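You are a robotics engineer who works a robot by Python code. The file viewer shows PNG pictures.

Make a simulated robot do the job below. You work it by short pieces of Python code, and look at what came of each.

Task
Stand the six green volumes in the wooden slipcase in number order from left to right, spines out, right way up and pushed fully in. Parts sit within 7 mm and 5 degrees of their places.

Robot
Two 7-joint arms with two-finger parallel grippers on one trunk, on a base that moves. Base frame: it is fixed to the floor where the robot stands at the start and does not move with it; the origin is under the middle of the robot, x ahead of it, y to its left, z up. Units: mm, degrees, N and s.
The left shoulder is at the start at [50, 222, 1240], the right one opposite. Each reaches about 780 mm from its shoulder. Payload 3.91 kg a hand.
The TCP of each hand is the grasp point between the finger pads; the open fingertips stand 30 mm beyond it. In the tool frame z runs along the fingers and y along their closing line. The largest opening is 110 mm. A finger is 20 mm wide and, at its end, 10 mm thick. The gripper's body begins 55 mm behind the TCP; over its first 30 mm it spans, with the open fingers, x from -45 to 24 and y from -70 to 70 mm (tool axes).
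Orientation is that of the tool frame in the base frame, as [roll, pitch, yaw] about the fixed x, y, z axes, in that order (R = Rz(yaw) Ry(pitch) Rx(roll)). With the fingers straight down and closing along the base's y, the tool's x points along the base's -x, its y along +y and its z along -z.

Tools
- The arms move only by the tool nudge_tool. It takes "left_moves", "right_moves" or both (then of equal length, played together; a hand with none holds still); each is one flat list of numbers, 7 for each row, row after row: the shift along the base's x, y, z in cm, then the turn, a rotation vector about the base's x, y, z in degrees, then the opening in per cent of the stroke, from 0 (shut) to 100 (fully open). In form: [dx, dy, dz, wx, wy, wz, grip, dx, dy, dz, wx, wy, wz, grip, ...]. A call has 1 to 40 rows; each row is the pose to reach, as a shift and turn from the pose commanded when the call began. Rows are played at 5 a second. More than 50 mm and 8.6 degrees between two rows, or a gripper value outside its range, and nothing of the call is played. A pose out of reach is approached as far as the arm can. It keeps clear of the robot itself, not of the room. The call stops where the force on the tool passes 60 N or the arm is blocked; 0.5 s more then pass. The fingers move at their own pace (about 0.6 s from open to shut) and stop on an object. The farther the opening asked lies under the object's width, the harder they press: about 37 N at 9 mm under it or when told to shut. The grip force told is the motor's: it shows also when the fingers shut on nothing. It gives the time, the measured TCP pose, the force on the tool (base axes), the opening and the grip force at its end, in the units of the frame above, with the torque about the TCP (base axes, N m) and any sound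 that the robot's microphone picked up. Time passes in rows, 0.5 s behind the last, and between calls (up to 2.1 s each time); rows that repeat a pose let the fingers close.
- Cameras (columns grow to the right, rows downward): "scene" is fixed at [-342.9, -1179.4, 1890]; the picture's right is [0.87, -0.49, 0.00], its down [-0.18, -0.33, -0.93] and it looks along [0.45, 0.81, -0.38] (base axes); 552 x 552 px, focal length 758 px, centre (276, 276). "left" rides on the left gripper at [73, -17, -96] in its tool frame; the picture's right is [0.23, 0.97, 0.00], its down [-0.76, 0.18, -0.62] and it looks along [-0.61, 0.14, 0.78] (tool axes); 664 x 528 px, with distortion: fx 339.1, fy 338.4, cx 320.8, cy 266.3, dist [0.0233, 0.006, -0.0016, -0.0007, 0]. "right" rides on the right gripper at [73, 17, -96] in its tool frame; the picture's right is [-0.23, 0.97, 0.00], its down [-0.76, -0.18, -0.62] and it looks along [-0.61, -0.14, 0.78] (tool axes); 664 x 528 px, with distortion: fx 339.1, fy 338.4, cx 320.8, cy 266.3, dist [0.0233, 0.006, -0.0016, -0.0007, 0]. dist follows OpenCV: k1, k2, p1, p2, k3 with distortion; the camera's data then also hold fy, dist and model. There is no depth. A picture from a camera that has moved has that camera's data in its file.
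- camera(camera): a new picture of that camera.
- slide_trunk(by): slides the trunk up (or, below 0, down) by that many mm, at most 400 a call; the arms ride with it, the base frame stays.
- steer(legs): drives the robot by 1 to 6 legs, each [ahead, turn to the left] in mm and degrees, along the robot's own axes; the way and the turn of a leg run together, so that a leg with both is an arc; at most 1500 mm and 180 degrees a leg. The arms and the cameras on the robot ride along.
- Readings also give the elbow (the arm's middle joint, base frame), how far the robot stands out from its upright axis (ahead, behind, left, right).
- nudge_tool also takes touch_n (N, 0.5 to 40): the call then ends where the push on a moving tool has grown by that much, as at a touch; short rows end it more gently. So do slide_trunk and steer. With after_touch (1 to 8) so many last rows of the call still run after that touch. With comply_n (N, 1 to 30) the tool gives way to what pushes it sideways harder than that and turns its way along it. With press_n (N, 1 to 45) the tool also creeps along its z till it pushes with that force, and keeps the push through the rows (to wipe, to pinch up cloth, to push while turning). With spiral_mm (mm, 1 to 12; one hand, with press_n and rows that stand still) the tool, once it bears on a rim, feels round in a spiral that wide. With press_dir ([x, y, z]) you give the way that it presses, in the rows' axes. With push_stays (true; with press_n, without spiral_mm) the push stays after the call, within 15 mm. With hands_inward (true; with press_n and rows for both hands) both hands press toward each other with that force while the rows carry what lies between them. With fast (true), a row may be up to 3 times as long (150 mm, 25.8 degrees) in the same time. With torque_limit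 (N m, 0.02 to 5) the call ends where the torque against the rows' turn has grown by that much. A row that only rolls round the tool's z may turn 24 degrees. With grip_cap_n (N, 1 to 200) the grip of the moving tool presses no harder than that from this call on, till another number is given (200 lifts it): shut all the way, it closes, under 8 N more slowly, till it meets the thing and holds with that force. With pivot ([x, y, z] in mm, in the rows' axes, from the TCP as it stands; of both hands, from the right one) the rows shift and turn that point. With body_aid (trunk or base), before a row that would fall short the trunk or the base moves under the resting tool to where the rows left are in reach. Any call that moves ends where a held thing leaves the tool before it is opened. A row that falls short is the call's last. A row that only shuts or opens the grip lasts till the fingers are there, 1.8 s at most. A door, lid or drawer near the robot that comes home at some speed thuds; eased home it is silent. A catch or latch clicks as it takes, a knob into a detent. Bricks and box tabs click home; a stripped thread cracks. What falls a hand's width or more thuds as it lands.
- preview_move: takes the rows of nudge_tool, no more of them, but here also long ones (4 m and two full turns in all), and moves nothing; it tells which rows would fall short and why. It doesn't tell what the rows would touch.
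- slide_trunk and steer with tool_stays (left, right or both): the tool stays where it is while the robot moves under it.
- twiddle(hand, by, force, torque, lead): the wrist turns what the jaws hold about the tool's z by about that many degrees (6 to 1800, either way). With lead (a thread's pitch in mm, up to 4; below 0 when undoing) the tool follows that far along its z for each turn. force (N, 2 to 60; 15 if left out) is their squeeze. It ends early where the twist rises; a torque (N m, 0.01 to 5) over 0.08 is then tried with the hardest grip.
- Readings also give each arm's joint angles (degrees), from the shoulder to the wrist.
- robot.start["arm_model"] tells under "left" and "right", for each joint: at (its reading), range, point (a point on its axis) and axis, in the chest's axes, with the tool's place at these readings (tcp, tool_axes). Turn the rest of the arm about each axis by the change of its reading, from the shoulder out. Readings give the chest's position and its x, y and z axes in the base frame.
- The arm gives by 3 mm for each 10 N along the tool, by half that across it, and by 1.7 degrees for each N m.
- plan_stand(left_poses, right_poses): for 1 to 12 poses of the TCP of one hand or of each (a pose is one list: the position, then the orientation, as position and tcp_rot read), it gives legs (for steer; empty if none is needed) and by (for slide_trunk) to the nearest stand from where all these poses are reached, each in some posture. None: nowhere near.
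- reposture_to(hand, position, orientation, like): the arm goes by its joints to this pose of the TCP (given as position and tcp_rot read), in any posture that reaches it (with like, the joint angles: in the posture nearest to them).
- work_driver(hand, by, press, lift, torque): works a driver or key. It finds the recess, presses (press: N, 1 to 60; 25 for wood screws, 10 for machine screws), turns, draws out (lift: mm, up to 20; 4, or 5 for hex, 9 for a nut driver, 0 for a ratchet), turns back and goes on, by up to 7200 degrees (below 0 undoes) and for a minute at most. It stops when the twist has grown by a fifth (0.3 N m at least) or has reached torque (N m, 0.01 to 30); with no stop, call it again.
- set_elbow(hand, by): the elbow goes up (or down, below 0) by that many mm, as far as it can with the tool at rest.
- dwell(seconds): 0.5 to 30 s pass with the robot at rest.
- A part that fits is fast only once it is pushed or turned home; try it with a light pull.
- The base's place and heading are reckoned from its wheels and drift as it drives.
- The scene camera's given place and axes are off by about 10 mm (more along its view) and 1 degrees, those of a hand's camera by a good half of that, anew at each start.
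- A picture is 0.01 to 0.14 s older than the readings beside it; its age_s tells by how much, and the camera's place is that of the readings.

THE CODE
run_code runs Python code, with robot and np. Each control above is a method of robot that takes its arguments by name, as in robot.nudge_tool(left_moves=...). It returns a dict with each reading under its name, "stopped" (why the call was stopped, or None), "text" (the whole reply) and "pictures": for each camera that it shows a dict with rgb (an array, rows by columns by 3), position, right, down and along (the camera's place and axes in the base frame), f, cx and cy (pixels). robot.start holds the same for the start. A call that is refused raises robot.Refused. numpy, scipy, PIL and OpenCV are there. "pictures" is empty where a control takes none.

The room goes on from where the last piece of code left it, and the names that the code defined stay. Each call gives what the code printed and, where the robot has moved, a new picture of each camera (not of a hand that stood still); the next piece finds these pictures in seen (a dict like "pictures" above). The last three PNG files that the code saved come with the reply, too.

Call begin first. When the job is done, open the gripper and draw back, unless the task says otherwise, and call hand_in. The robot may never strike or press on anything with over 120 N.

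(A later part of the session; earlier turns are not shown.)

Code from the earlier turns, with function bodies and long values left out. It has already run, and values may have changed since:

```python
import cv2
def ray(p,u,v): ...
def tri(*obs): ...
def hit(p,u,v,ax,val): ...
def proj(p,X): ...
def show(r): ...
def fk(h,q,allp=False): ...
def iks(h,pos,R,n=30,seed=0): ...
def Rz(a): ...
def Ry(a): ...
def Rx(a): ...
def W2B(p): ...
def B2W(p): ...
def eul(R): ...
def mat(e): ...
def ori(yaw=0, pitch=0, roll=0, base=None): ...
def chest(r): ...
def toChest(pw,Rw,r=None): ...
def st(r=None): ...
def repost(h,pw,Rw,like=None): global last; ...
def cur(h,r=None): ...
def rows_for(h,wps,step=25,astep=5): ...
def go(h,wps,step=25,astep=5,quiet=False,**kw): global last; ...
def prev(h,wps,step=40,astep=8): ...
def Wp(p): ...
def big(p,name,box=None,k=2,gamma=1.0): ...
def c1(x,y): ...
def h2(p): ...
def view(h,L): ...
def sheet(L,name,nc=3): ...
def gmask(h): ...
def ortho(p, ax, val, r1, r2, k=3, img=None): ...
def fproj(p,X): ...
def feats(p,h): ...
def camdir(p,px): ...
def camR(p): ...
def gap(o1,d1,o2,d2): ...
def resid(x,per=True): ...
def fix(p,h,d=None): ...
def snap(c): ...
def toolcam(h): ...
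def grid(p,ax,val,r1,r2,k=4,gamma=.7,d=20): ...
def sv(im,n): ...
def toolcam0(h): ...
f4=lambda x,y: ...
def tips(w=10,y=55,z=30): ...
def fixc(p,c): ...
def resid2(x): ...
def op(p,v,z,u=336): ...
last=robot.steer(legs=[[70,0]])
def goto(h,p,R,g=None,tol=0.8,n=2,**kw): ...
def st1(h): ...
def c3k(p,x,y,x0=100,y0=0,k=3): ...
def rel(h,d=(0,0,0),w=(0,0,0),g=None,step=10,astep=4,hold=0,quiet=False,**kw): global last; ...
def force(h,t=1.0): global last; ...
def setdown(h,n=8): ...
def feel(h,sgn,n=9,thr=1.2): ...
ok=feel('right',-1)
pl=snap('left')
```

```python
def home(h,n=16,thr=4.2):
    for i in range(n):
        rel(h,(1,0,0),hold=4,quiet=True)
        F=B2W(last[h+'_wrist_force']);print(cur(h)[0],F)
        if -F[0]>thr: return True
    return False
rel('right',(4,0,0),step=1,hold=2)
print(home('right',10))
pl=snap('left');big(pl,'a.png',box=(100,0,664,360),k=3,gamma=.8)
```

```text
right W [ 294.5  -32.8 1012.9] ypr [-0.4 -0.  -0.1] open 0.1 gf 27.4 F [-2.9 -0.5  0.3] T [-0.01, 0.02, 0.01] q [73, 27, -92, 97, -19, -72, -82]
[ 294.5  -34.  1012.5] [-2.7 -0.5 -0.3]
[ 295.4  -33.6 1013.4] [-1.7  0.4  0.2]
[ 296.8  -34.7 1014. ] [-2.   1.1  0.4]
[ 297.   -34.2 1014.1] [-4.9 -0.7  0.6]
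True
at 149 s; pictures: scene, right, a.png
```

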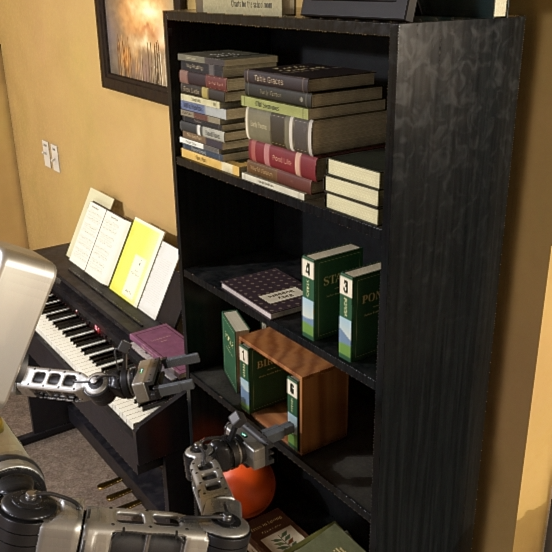

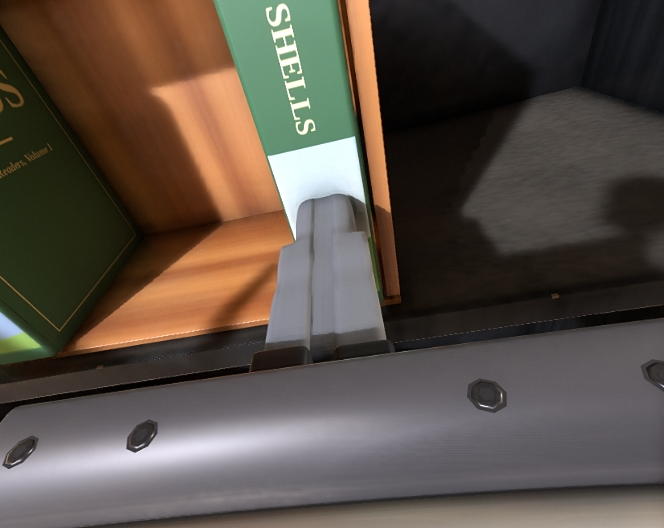

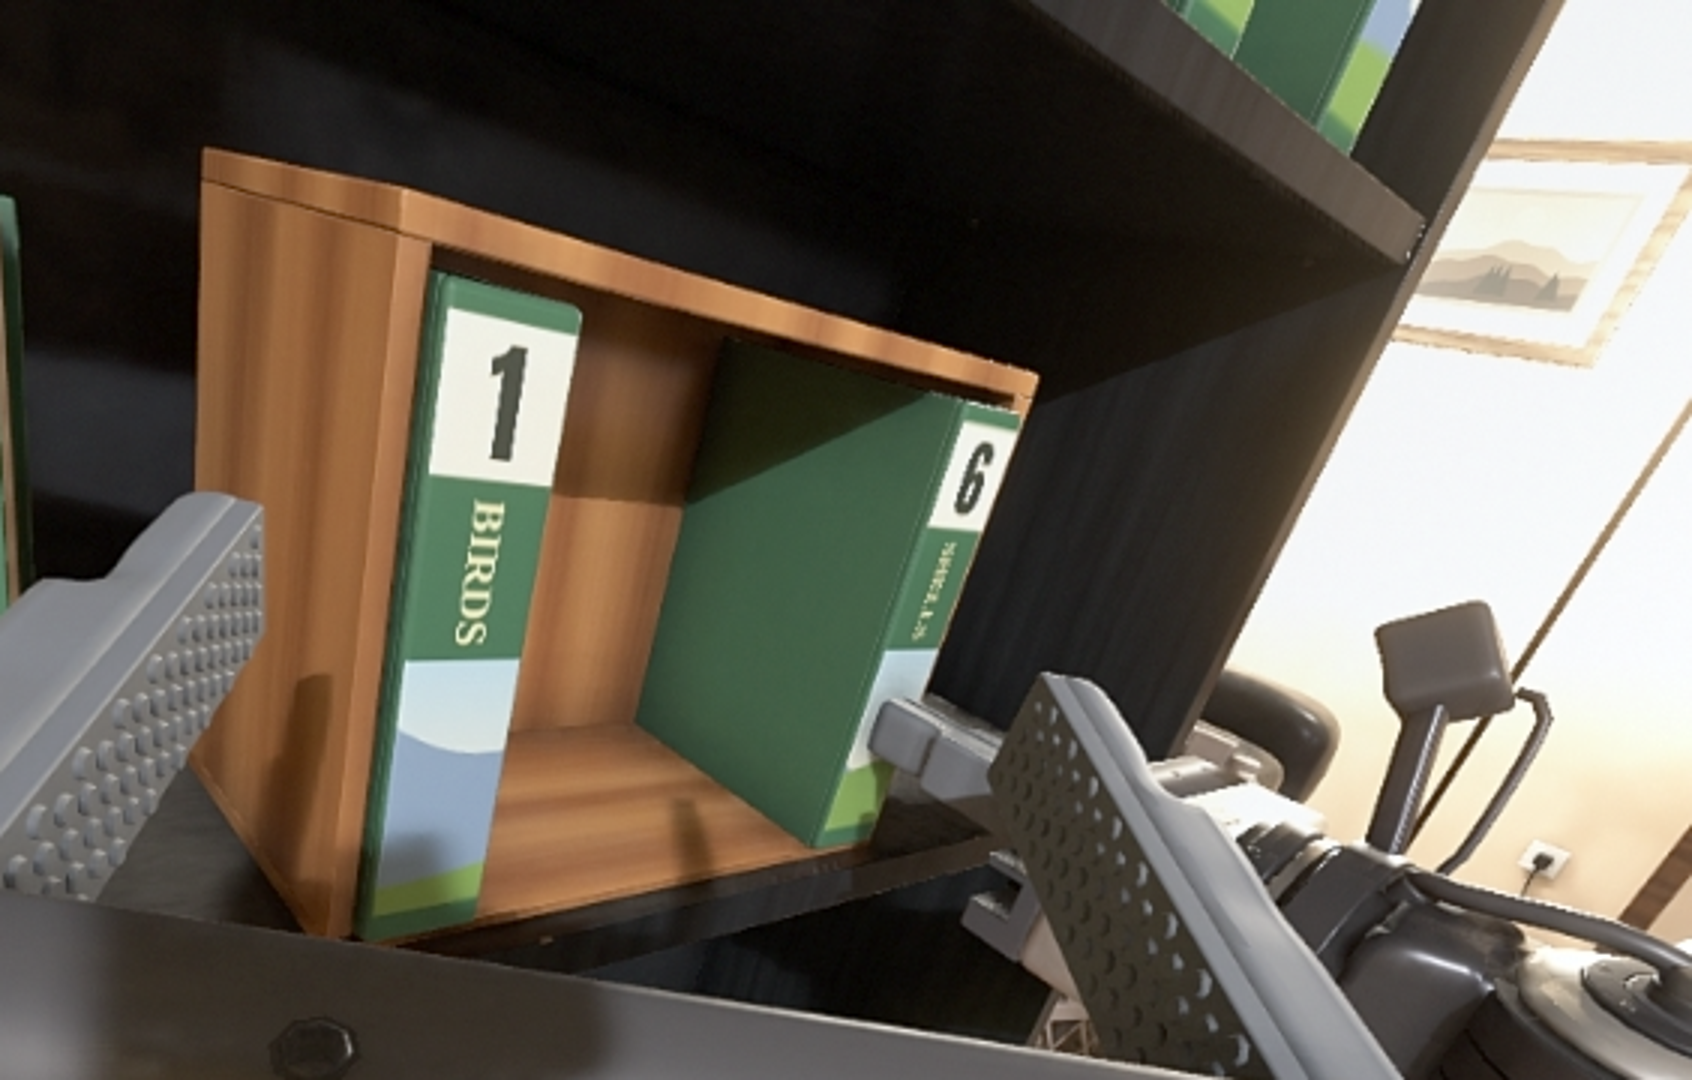

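```python
rel('right',(-60,0,0),step=15,quiet=True)
goto('right',[170,-60,1100],ori(10,-5),110,n=0)
def R2(a): a=np.radians(a);return np.array([[np.cos(a),-np.sin(a)],[np.sin(a),np.cos(a)]])
def rect(c,a,x0,x1,y0,y1): return np.array([[x0,y0],[x1,y0],[x1,y1],[x0,y1]])@R2(a).T+c
def bookp(q): return rect(q[:2],q[2],-60,60,-18,18)
def grip(g):
    c=np.array(g[:2]);a=g[2];w=g[3]/2
    return [rect(c,a,8,31.5,w,w+10),rect(c,a,8,31.5,-w-10,-w),rect(c,a,-44,8,w,w+15),rect(c,a,-44,8,-w-15,-w),rect(c,a,-130,-42,-max(60,w+15),max(60,w+15))]
STAT=[np.array([[315,399],[620,399],[620,420],[315,420.]]),np.array([[336,100],[460,100],[460,177],[336,177.]]),np.array([[595,100],[620,100],[620,420],[595,420.]])]
def vin(A,B,m=1.5):
    out=[];E=np.roll(B,-1,0)-B;N=np.stack([E[:,1],-E[:,0]],1);N/=np.linalg.norm(N,axis=1)[:,None]
    for i,v in enumerate(A):
        d=((v-B)*N).sum(1);k=d.argmax()
        if d[k]<m and np.sort(d)[-2]<0: out.append((v,N[k],d[k]))
    return out
def sim(q5,q2,path,mu=1.0,rho=34):
    Q=[np.array(q5,float),np.array(q2,float)];hist=[];Mi=np.array([1,1,1/rho**2])
    for a,b in zip(path[:-1],path[1:]):
        a=np.array(a,float);b=np.array(b,float);n=int(max(np.abs(b-a)*[1,1,1.5,1])/.5)+1
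        for i in range(n):
            g0=a+(b-a)*i/n;g1=a+(b-a)*(i+1)/n;G0=grip(g0);G1=grip(g1);C=[]
            for bi in(0,1):
                P=bookp(Q[bi])
                oth=[(G0[k],(k,),mu) for k in range(5)]+[(S_,None,.5) for S_ in STAT]+([(bookp(Q[1]),'b',.5)] if bi==0 else [])
                for O,tag,m in oth:
                    for v,nn,d in vin(P,O)+[(v,-nn,d) for v,nn,d in vin(O,P)]:
                        vel=np.zeros(2)
                        if isinstance(tag,tuple):
                            k=tag[0];vel=(v-G0[k].mean(0))@R2(g1[2]-g0[2]).T+G1[k].mean(0)-v
                        J=np.zeros((2,6));t=np.array([-nn[1],nn[0]])
                        for row,dd in enumerate((nn,t)):
                            r=v-Q[bi][:2];J[row,3*bi:3*bi+3]=[dd[0],dd[1],r[0]*dd[1]-r[1]*dd[0]]
                            if tag=='b': r=v-Q[1][:2];J[row,3:]=[-dd[0],-dd[1],-(r[0]*dd[1]-r[1]*dd[0])]
                        C.append([J,np.array([d-nn@vel,-t@vel]),m,np.zeros(2)])
            dq=np.zeros(6);M=np.r_[Mi,Mi]
            for it in range(60 if C else 0):
                for J,b_,m,l in C:
                    for row in(0,1):
                        nl=l[row]-(J[row]@dq+b_[row])/(J[row]*M@J[row])
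                        nl=max(nl,0) if row==0 else np.clip(nl,-m*l[0],m*l[0])
                        dq+=M*J[row]*(nl-l[row]);l[row]=nl
            for bi in(0,1): Q[bi]=Q[bi]+dq[3*bi:3*bi+3]*[1,1,57.3]
        hist.append((Q[0].copy(),Q[1].copy(),b))
    return hist
def draw(q5,q2,g,k=1.3):
    im=np.full((int(400*k),int(290*k),3),255,np.uint8)
    T=lambda P:np.stack([(430-P[:,1])*k,(620-P[:,0])*k],1).round().astype(np.int32)
    for S_ in STAT: cv2.fillPoly(im,[T(S_)],(150,120,90))
    cv2.polylines(im,[T(np.array([[319,100],[319,399.]]))],False,(0,0,0))
    for q in(q5,q2):
        P=bookp(q);cv2.fillPoly(im,[T(P)],(60,170,90));cv2.polylines(im,[T(P[1:3])],False,(255,0,0),2)
    for G in grip(g): cv2.polylines(im,[T(G)],True,(0,0,255),1)
    return im
q5=[397.6,293.1,73.2];q2=[525.3,266.6,171]
path=[[320,309,-6,110],[385,309,-6,110],[378,295,-15,100],[368,280,-22,78],[358,270,-25,56],[355,268,-25,38]]
rowsim=[]
for mu in(.5,1.2):
    H=sim(q5,q2,path,mu)
    for x in H: print(mu,x[0],x[1])
    rowsim.append(np.hstack([draw(q5,q2,path[0])]+[draw(*x) for x in H]))
sv(np.vstack(rowsim),'a.png')
```

```text
right W [ 169.5  -57.5 1099.1] ypr [ 9.9 -4.9  0.1] open 109.6 gf 0.1 F [-0.4  0.   0.7] T [0.01, 0.01, 0.01] q [80, 46, -92, 133, -17, -78, -87]
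0.5 [419.2 298.6 101.6] [525.3 266.6 171. ]
0.5 [418.  273.3 101.1] [525.3 266.6 171. ]
0.5 [415.7 242.6 107.8] [525.3 266.6 171. ]
0.5 [435.8 239.5 102.5] [525.3 266.6 171. ]
0.5 [435.8 239.5 102.5] [525.3 266.6 171. ]
1.2 [428.7 300.4  89.8] [525.3 266.6 171. ]
1.2 [431.  275.5  92.7] [525.3 266.6 171. ]
1.2 [433.9 248.1 104.9] [525.3 266.6 171. ]
1.2 [439.  239.5 110. ] [525.3 266.6 171. ]
1.2 [438.9 239.5 110.1] [525.3 266.6 171. ]
at 153 s; pictures: scene, right
```

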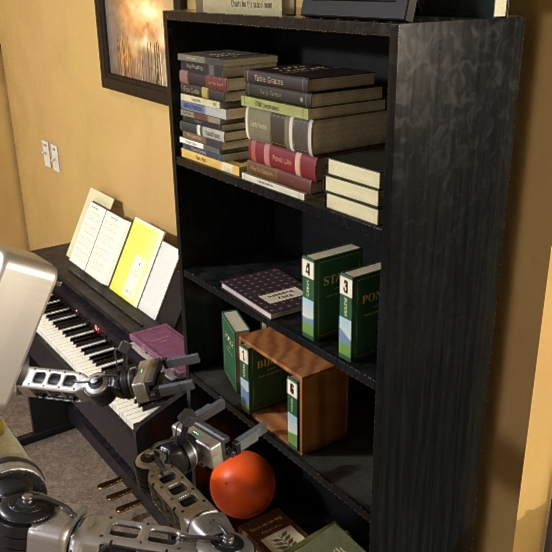

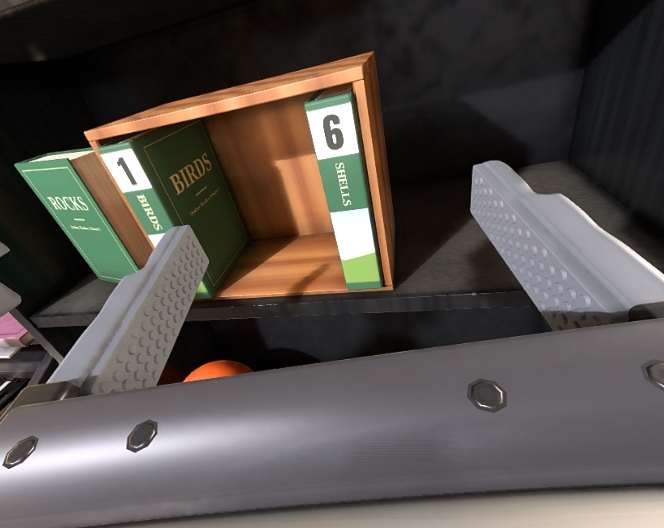

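View /workdir/runs/start0/a.png

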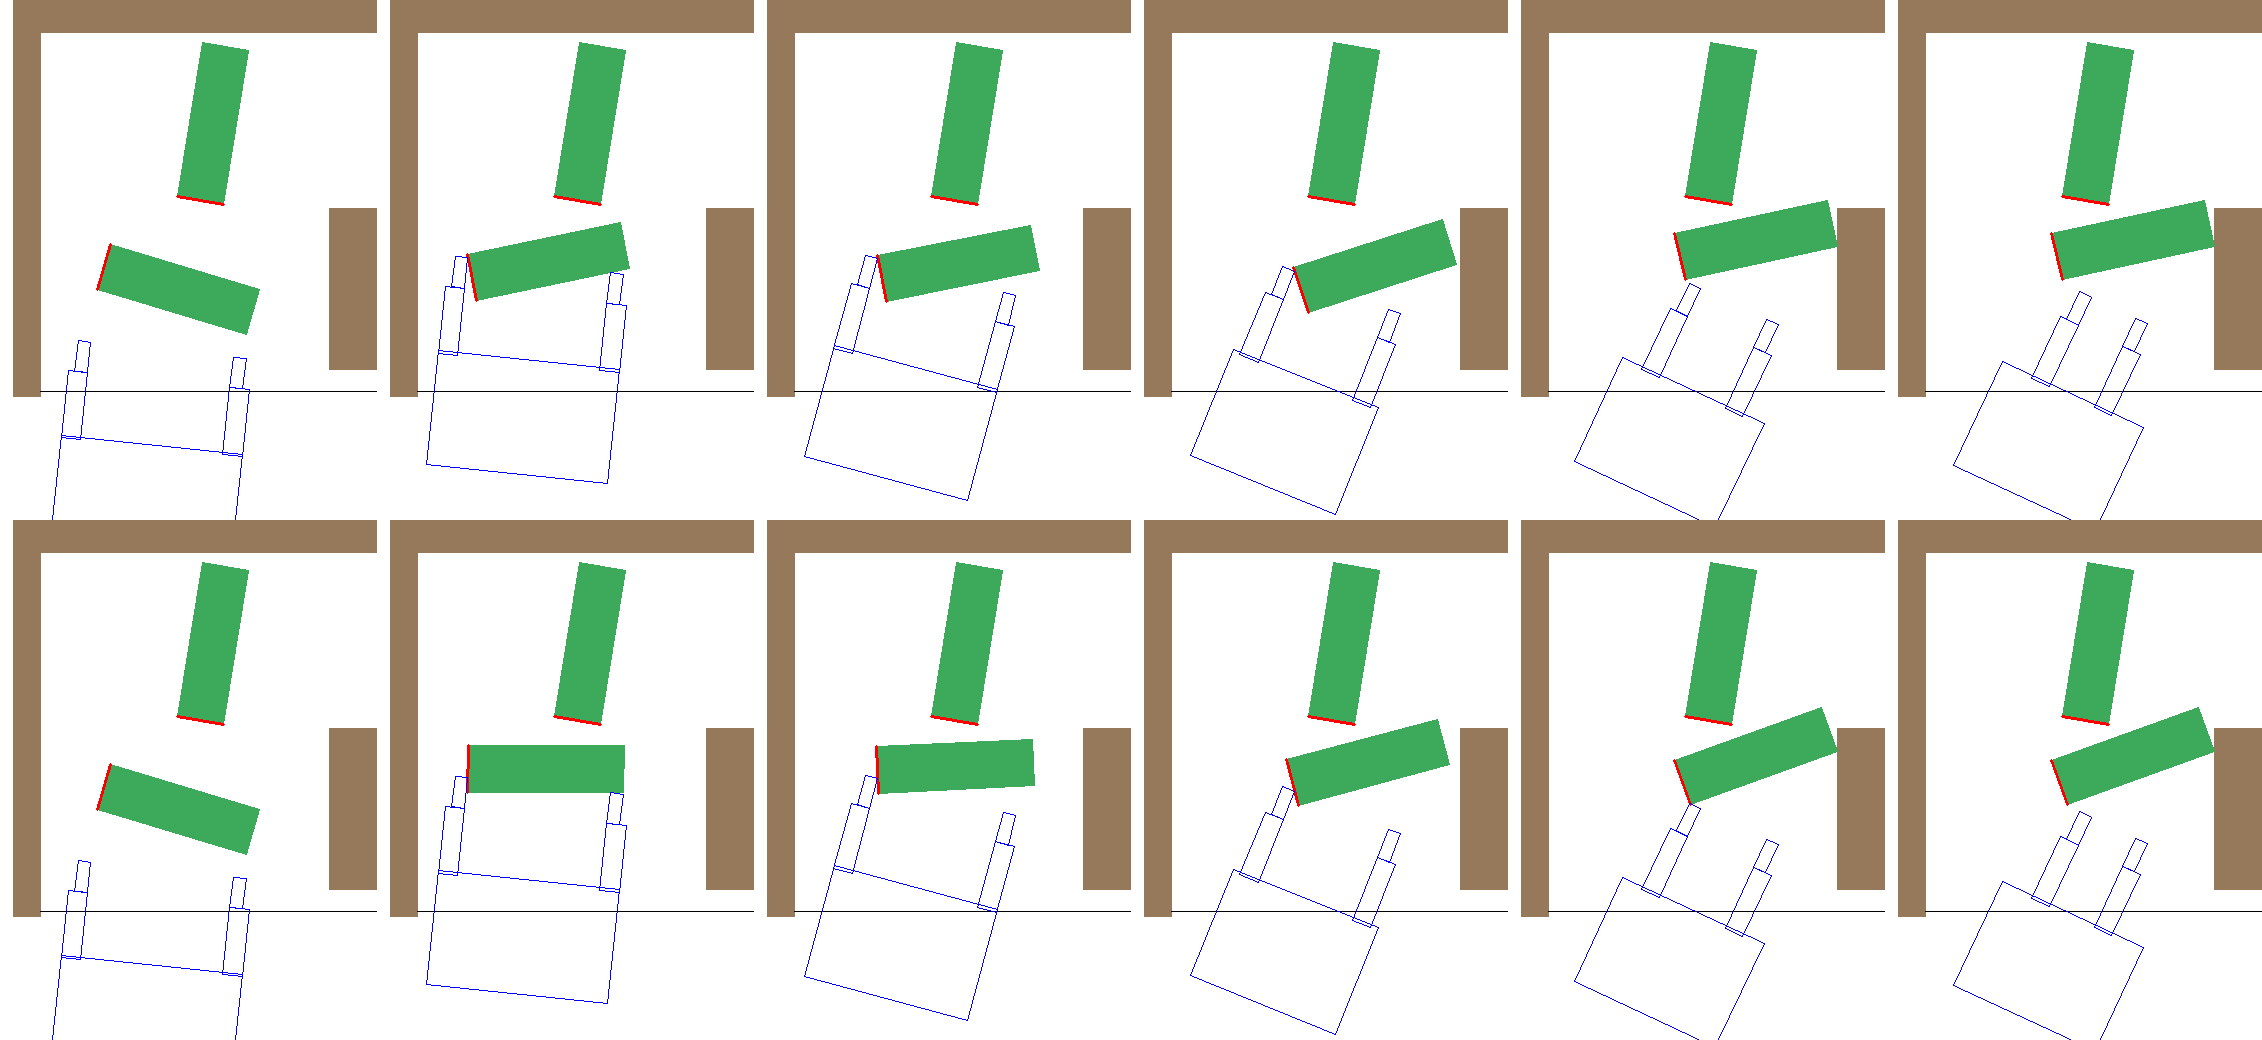

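```python
def gl(tip,a,w,side):  # gripper pose from a fingertip's inner corner; side=+1 left finger, -1 right finger
    c=np.array(tip,float)-R2(a)@np.array([31.5,side*w/2]);return [c[0],c[1],a,w]
pCW=[gl((380,334),10,110,1),gl((420,340),10,110,1),gl((450,332),14,110,1),gl((448,330),25,90,1),gl((438,322),27,62,1),gl((432,318),27,37,1)]
pCC=[gl((355,257),-4,110,-1),gl((395,250),-4,110,-1),gl((424,250),-6,110,-1),gl((405,240),-12,100,-1),gl((392,232),-20,70,-1),gl((385,228),-25,37,-1)]
rowsim=[]
for path in(pCW,pCC):
  for mu in(.5,1.2):
    H=sim(q5,q2,path,mu)
    for x in H: print(mu,x[0],x[1],x[2])
    rowsim.append(np.hstack([draw(q5,q2,path[0],1.)]+[draw(*x,1.) for x in H]))
sv(np.vstack(rowsim),'sim.png')
```

```text
0.5 [409.5 293.7  55. ] [525.3 266.6 171. ] [398.5 280.4  10.  110. ]
0.5 [442.8 285.1  59. ] [525.5 266.6 170.9] [432.7 271.   14.  110. ]
0.5 [449.2 289.3  65.4] [527.3 266.5 168.4] [438.5 275.9  25.   90. ]
0.5 [447.  301.2  49.3] [526.9 268.1 164. ] [424.  280.1  27.   62. ]
0.5 [447.1 305.7  28.1] [527.6 267.  165.2] [412.3 287.2  27.   37. ]
1.2 [410.  296.6  53.2] [525.3 266.6 171. ] [398.5 280.4  10.  110. ]
1.2 [443.  288.   57.2] [525.3 266.6 171. ] [432.7 271.   14.  110. ]
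1.2 [449.  291.3  63.7] [526.7 266.6 169.2] [438.5 275.9  25.   90. ]
1.2 [447.1 301.5  49.5] [525.3 268.4 163.9] [424.  280.1  27.   62. ]
1.2 [448.8 306.6  28.2] [527.4 266.3 164.1] [412.3 287.2  27.   37. ]
0.5 [408.5 295.6  95.8] [525.3 266.6 171. ] [367.4 307.1  -4.  110. ]
0.5 [431.7 297.  102.9] [525.3 266.6 171. ] [398.4 308.   -6.  110. ]
0.5 [429.3 275.4 109.7] [525.3 266.6 171. ] [384.6 295.5 -12.  100. ]
0.5 [430.6 237.8 120.2] [525.3 266.6 171. ] [374.4 275.7 -20.   70. ]
0.5 [425.1 226.9 151.8] [525.3 266.6 171. ] [364.3 258.1 -25.   37. ]
1.2 [408.8 296.9  95.2] [525.3 266.6 171. ] [367.4 307.1  -4.  110. ]
1.2 [433.5 298.  100.4] [525.3 266.6 171. ] [398.4 308.   -6.  110. ]
1.2 [431.6 276.7 107.7] [525.3 266.6 171. ] [384.6 295.5 -12.  100. ]
1.2 [434.4 239.2 119.9] [525.3 266.6 171. ] [374.4 275.7 -20.   70. ]
1.2 [448.5 239.6 107.8] [525.3 266.6 171. ] [364.3 258.1 -25.   37. ]
at 153 s; pictures: sim.png
```

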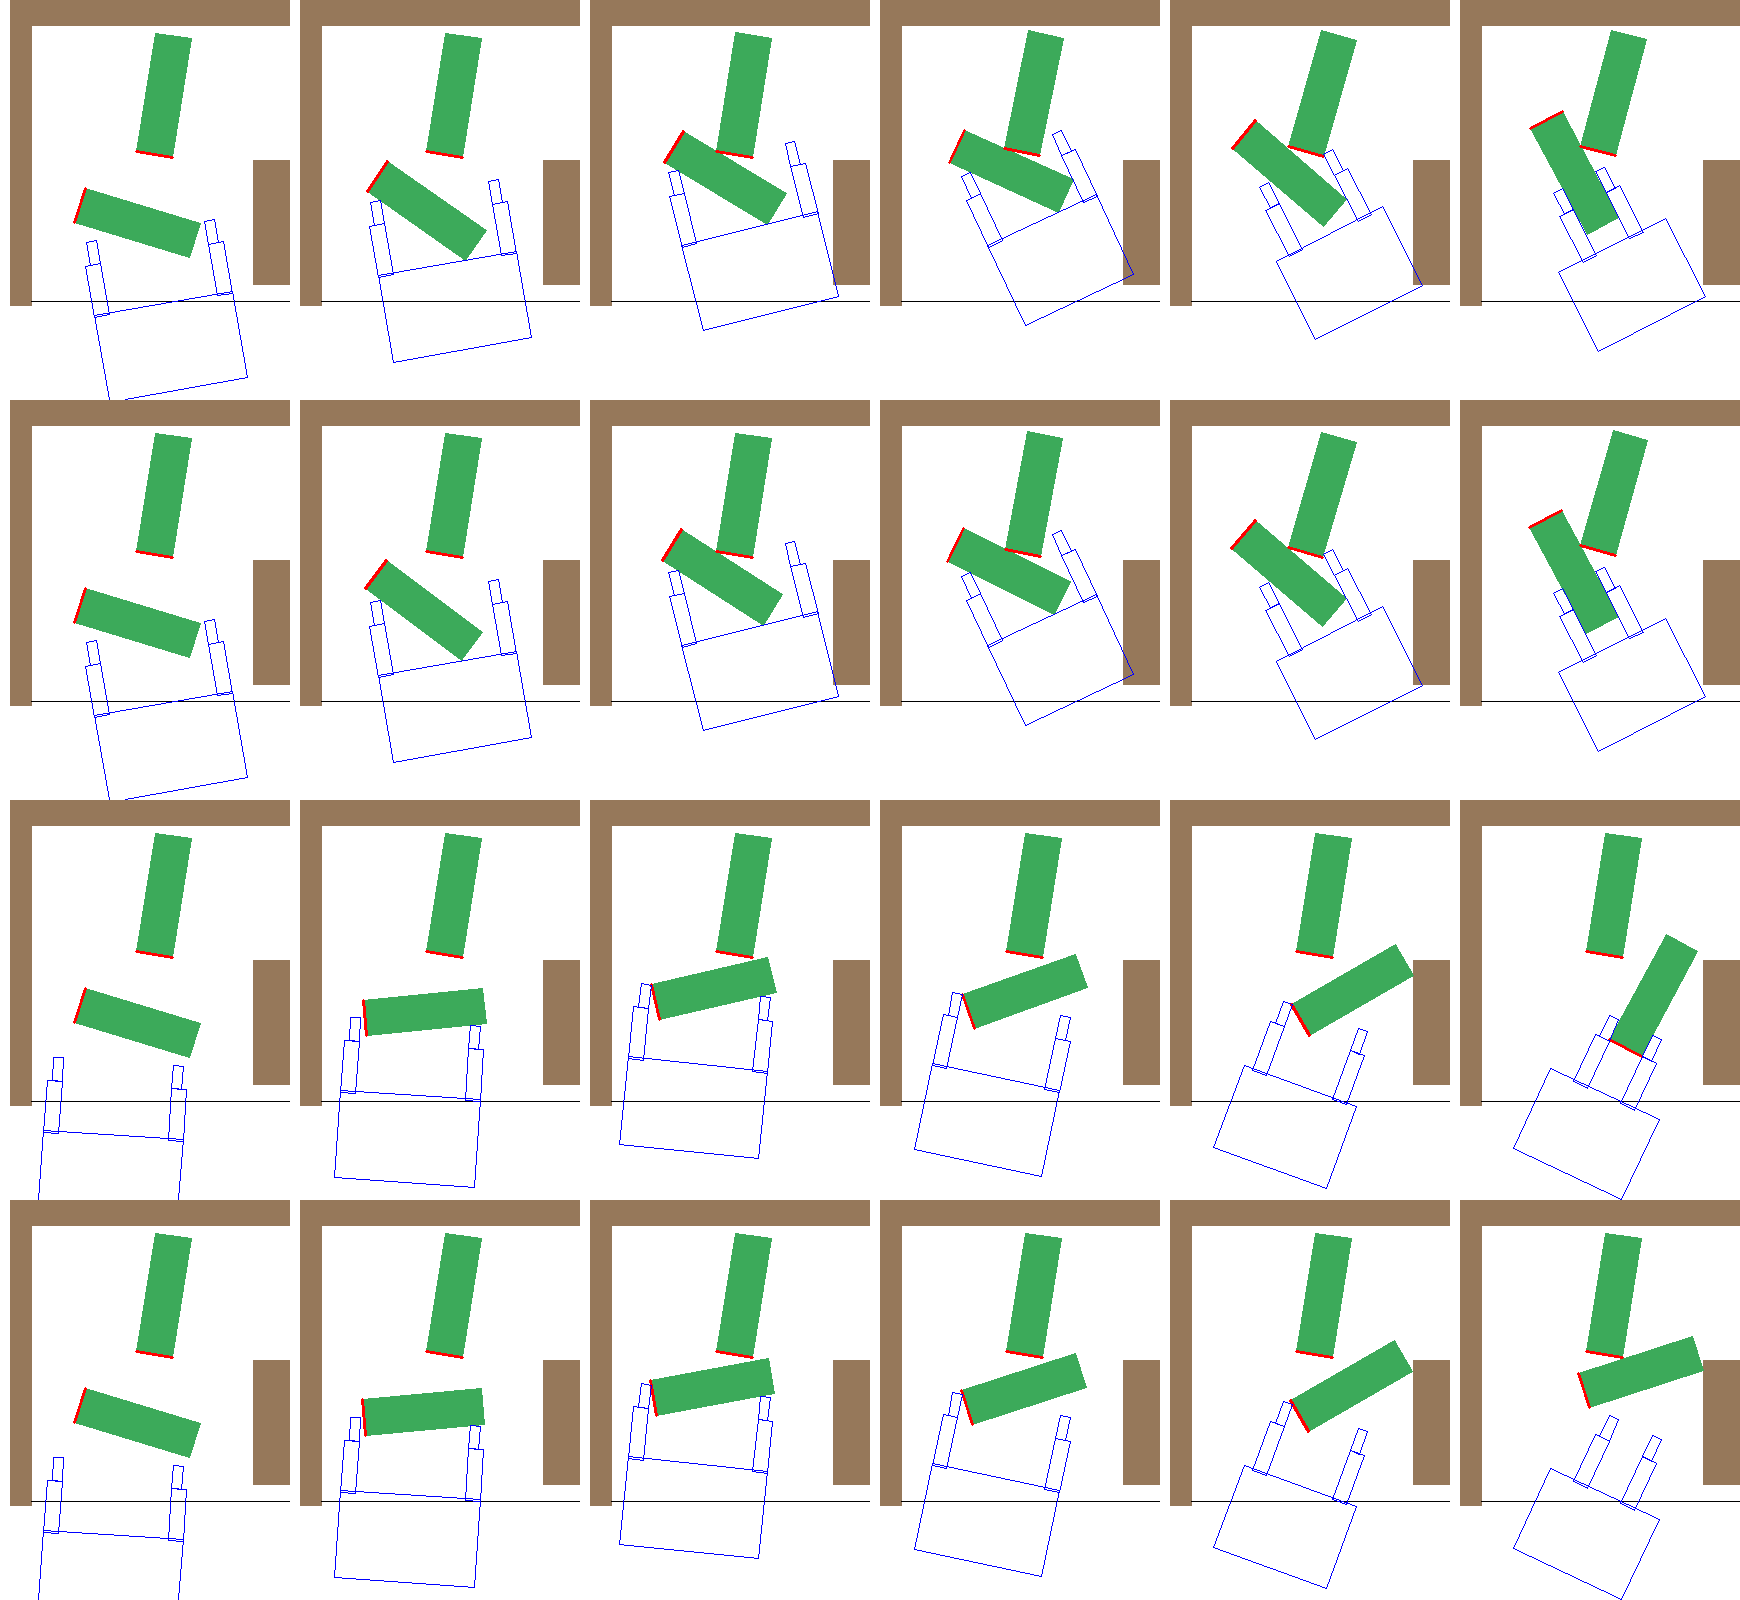

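```python
pCW=[gl((380,333),10,110,1),gl((414,338),10,110,1),gl((414,336),14,95,1),gl((412,332),18,75,1),gl((410,328),20,55,1),gl((408,326),20,37,1)]
rowsim=[]
for rho in(34,60):
  for mu in(.5,1.2):
    H=sim(q5,q2,pCW,mu,rho)
    for x in H: print(rho,mu,x[0],x[1],x[2])
    rowsim.append(np.hstack([draw(q5,q2,pCW[0],1.)]+[draw(*x,1.) for x in H]))
sv(np.vstack(rowsim),'sim2.png')
```

```text
34 0.5 [405.6 293.3  56.1] [525.3 266.6 171. ] [392.5 278.4  10.  110. ]
34 0.5 [407.2 293.8  55.9] [525.3 266.6 171. ] [394.9 282.3  14.   95. ]
34 0.5 [409.7 301.5  49.6] [525.3 266.6 171. ] [393.6 286.6  18.   75. ]
34 0.5 [412.2 307.1  36.9] [525.3 266.6 171. ] [389.8 291.4  20.   55. ]
34 0.5 [413.5 308.8  20.9] [525.3 266.6 171. ] [384.7 297.8  20.   37. ]
34 1.2 [406.4 295.8  55. ] [525.3 266.6 171. ] [392.5 278.4  10.  110. ]
34 1.2 [407.3 295.5  54.7] [525.3 266.6 171. ] [394.9 282.3  14.   95. ]
34 1.2 [411.1 302.7  50.4] [525.3 266.6 171. ] [393.6 286.6  18.   75. ]
34 1.2 [416.8 310.4  38.5] [525.3 266.6 171. ] [389.8 291.4  20.   55. ]
34 1.2 [422.3 312.2  21.1] [525.3 266.6 171. ] [384.7 297.8  20.   37. ]
60 0.5 [412.2 294.3  63.3] [525.3 266.6 171. ] [392.5 278.4  10.  110. ]
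60 0.5 [414.  296.8  62.6] [525.3 266.6 171. ] [394.9 282.3  14.   95. ]
60 0.5 [419.  309.7  56.9] [525.3 266.6 171. ] [393.6 286.6  18.   75. ]
60 0.5 [426.2 318.6  43.7] [525.3 266.6 171. ] [389.8 291.4  20.   55. ]
60 0.5 [436.  317.7  21.6] [525.3 266.6 171. ] [384.7 297.8  20.   37. ]
60 1.2 [412.8 296.   63. ] [525.3 266.6 171. ] [392.5 278.4  10.  110. ]
60 1.2 [413.9 296.7  62.6] [525.3 266.6 171. ] [394.9 282.3  14.   95. ]
60 1.2 [418.9 309.7  56.8] [525.3 266.6 171. ] [393.6 286.6  18.   75. ]
60 1.2 [426.2 318.6  43.7] [525.3 266.6 171. ] [389.8 291.4  20.   55. ]
60 1.2 [435.8 318.5  22.5] [525.3 266.6 171. ] [384.7 297.8  20.   37. ]
at 153 s; pictures: sim2.png
```

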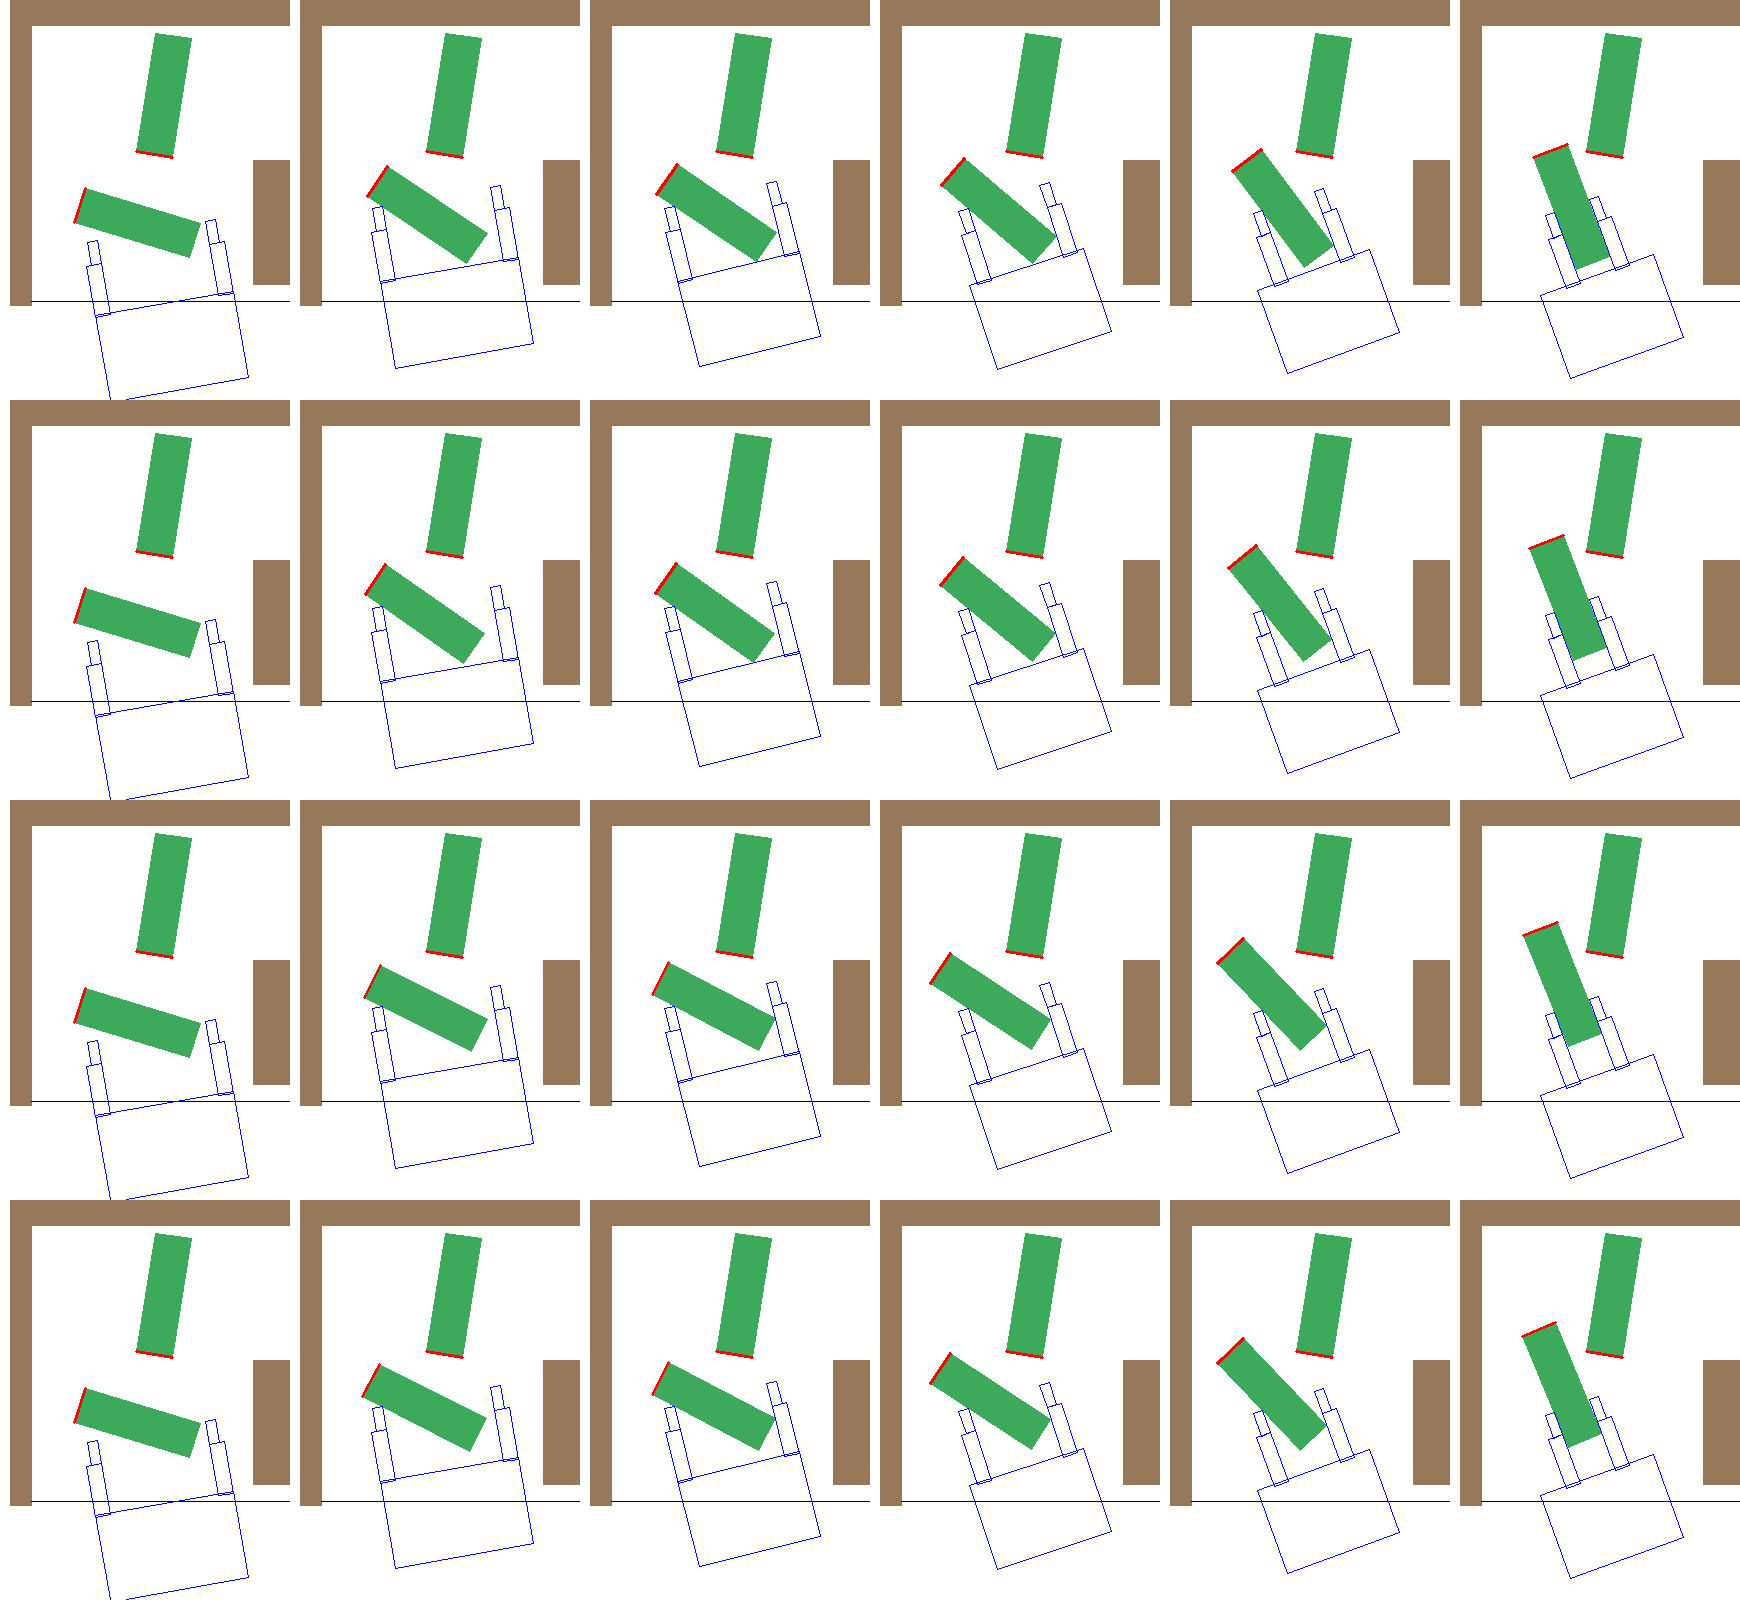

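```python
print(pCW[0])
go('left',[([200,260,1040],ori(0,5),110),([290,262,1000],ori(10,20),110)],quiet=True)
goto('left',[300,263,990],ori(10,20),110,n=1)
goto('right',[170,-20,1110],ori(35,-5),110,n=0)
pl=snap('left');pr=snap('right')
def topview(p,z=952.5,g=None,q=None,r1=(410,170),r2=(520,300),k=4):
    im=grid(p,2,z,r1,r2,k=k,gamma=.6)
    T=lambda P:np.stack([(r1[0]-P[:,1])*k,(r2[0]-P[:,0])*k],1).round().astype(np.int32)
    if g is not None:
        for G in grip(g): cv2.polylines(im,[T(G)],True,(255,60,60),1)
    if q is not None: cv2.polylines(im,[T(bookp(q))],True,(255,255,255),1)
    return im
def gnow(h):
    t,R=cur(h);return [t[0],t[1],np.degrees(np.arctan2(-R[0,1],R[1,1]))%360-180,last[h+'_opening']]
print(gnow('left'))
sv(topview(pl,g=gnow('left'),q=q5),'a.png')
```

```text
[np.float64(358.5292055517966), np.float64(273.3656559878203), 10, 110]
left W [298.6 264.6 991.9] ypr [10.3 19.9  0.1] open 110.0 gf 0.1 F [ 0.1 -0.   0.5] T [-0.03, -0.05, 0.05] q [66, 43, -74, 102, 5, -68, -102]
right W [ 171.2  -20.1 1108.5] ypr [35.4 -5.1 -0. ] open 109.6 gf 0.0 F [-0.2  0.3 -0.7] T [0.02, 0.04, 0.01] q [81, 53, -91, 128, -20, -41, -80]
[np.float64(298.57126736630676), np.float64(264.5102612438266), np.float64(10.28208673676761), 110.0]
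at 158 s; pictures: scene, right, left, a.png
```

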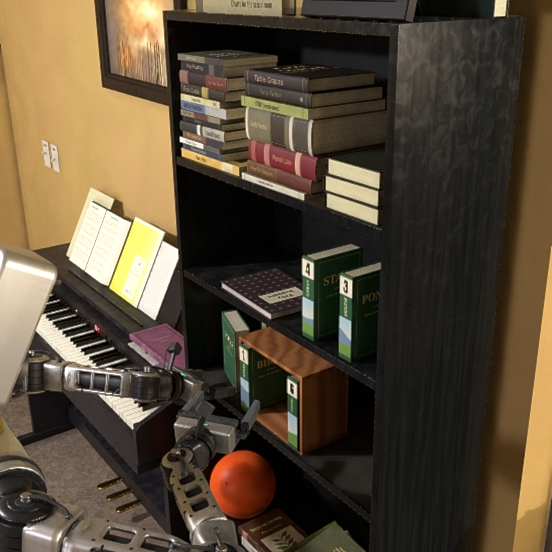

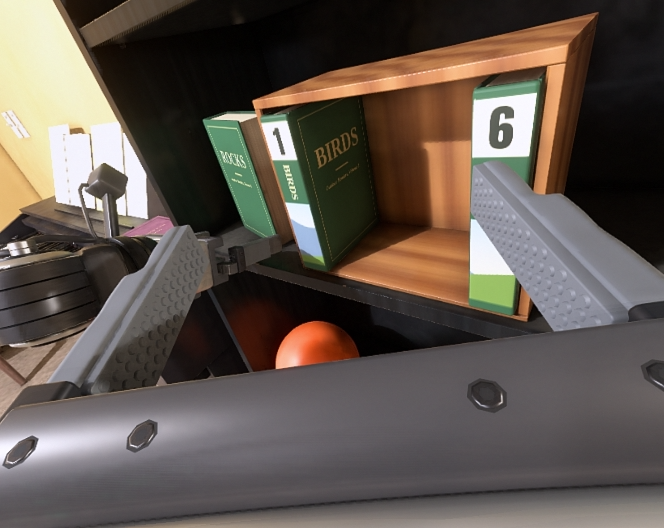

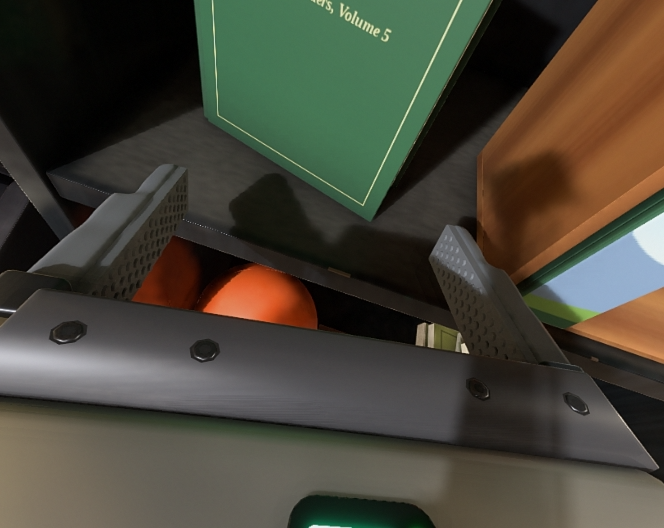

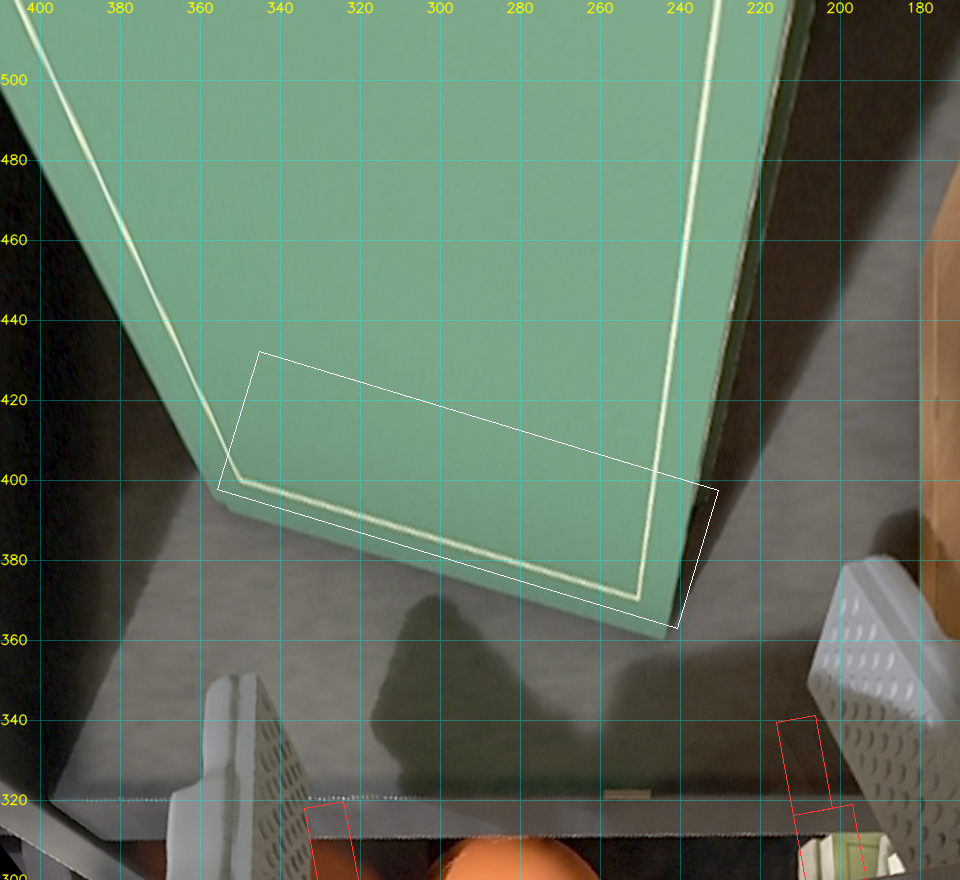

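```python
OFF=np.array([-2,2.]);ZP=986
def gpose(g): return [g[0]+OFF[0],g[1]+OFF[1],ZP],ori(g[2],20)
go('left',[gpose(pCW[0])+(110,)],step=5,touch_n=3,quiet=True);st1('left')
pl=snap('left');sv(topview(pl,z=951.5,g=gnow('left')),'a.png')
pr=snap('right');big(pr,'b.png',box=(60,60,400,320),k=4,gamma=.6)
```

```text
left W [357.6 274.5 988.2] ypr [ 9.8 20.1 -0.2] open 110.0 gf 0.0 F [ 0.8 -0.4 -0.5] T [0.0, 0.0, -0.04] q [68, 38, -73, 85, 8, -58, -105]
at 161 s; pictures: scene, left, a.png, b.png
```

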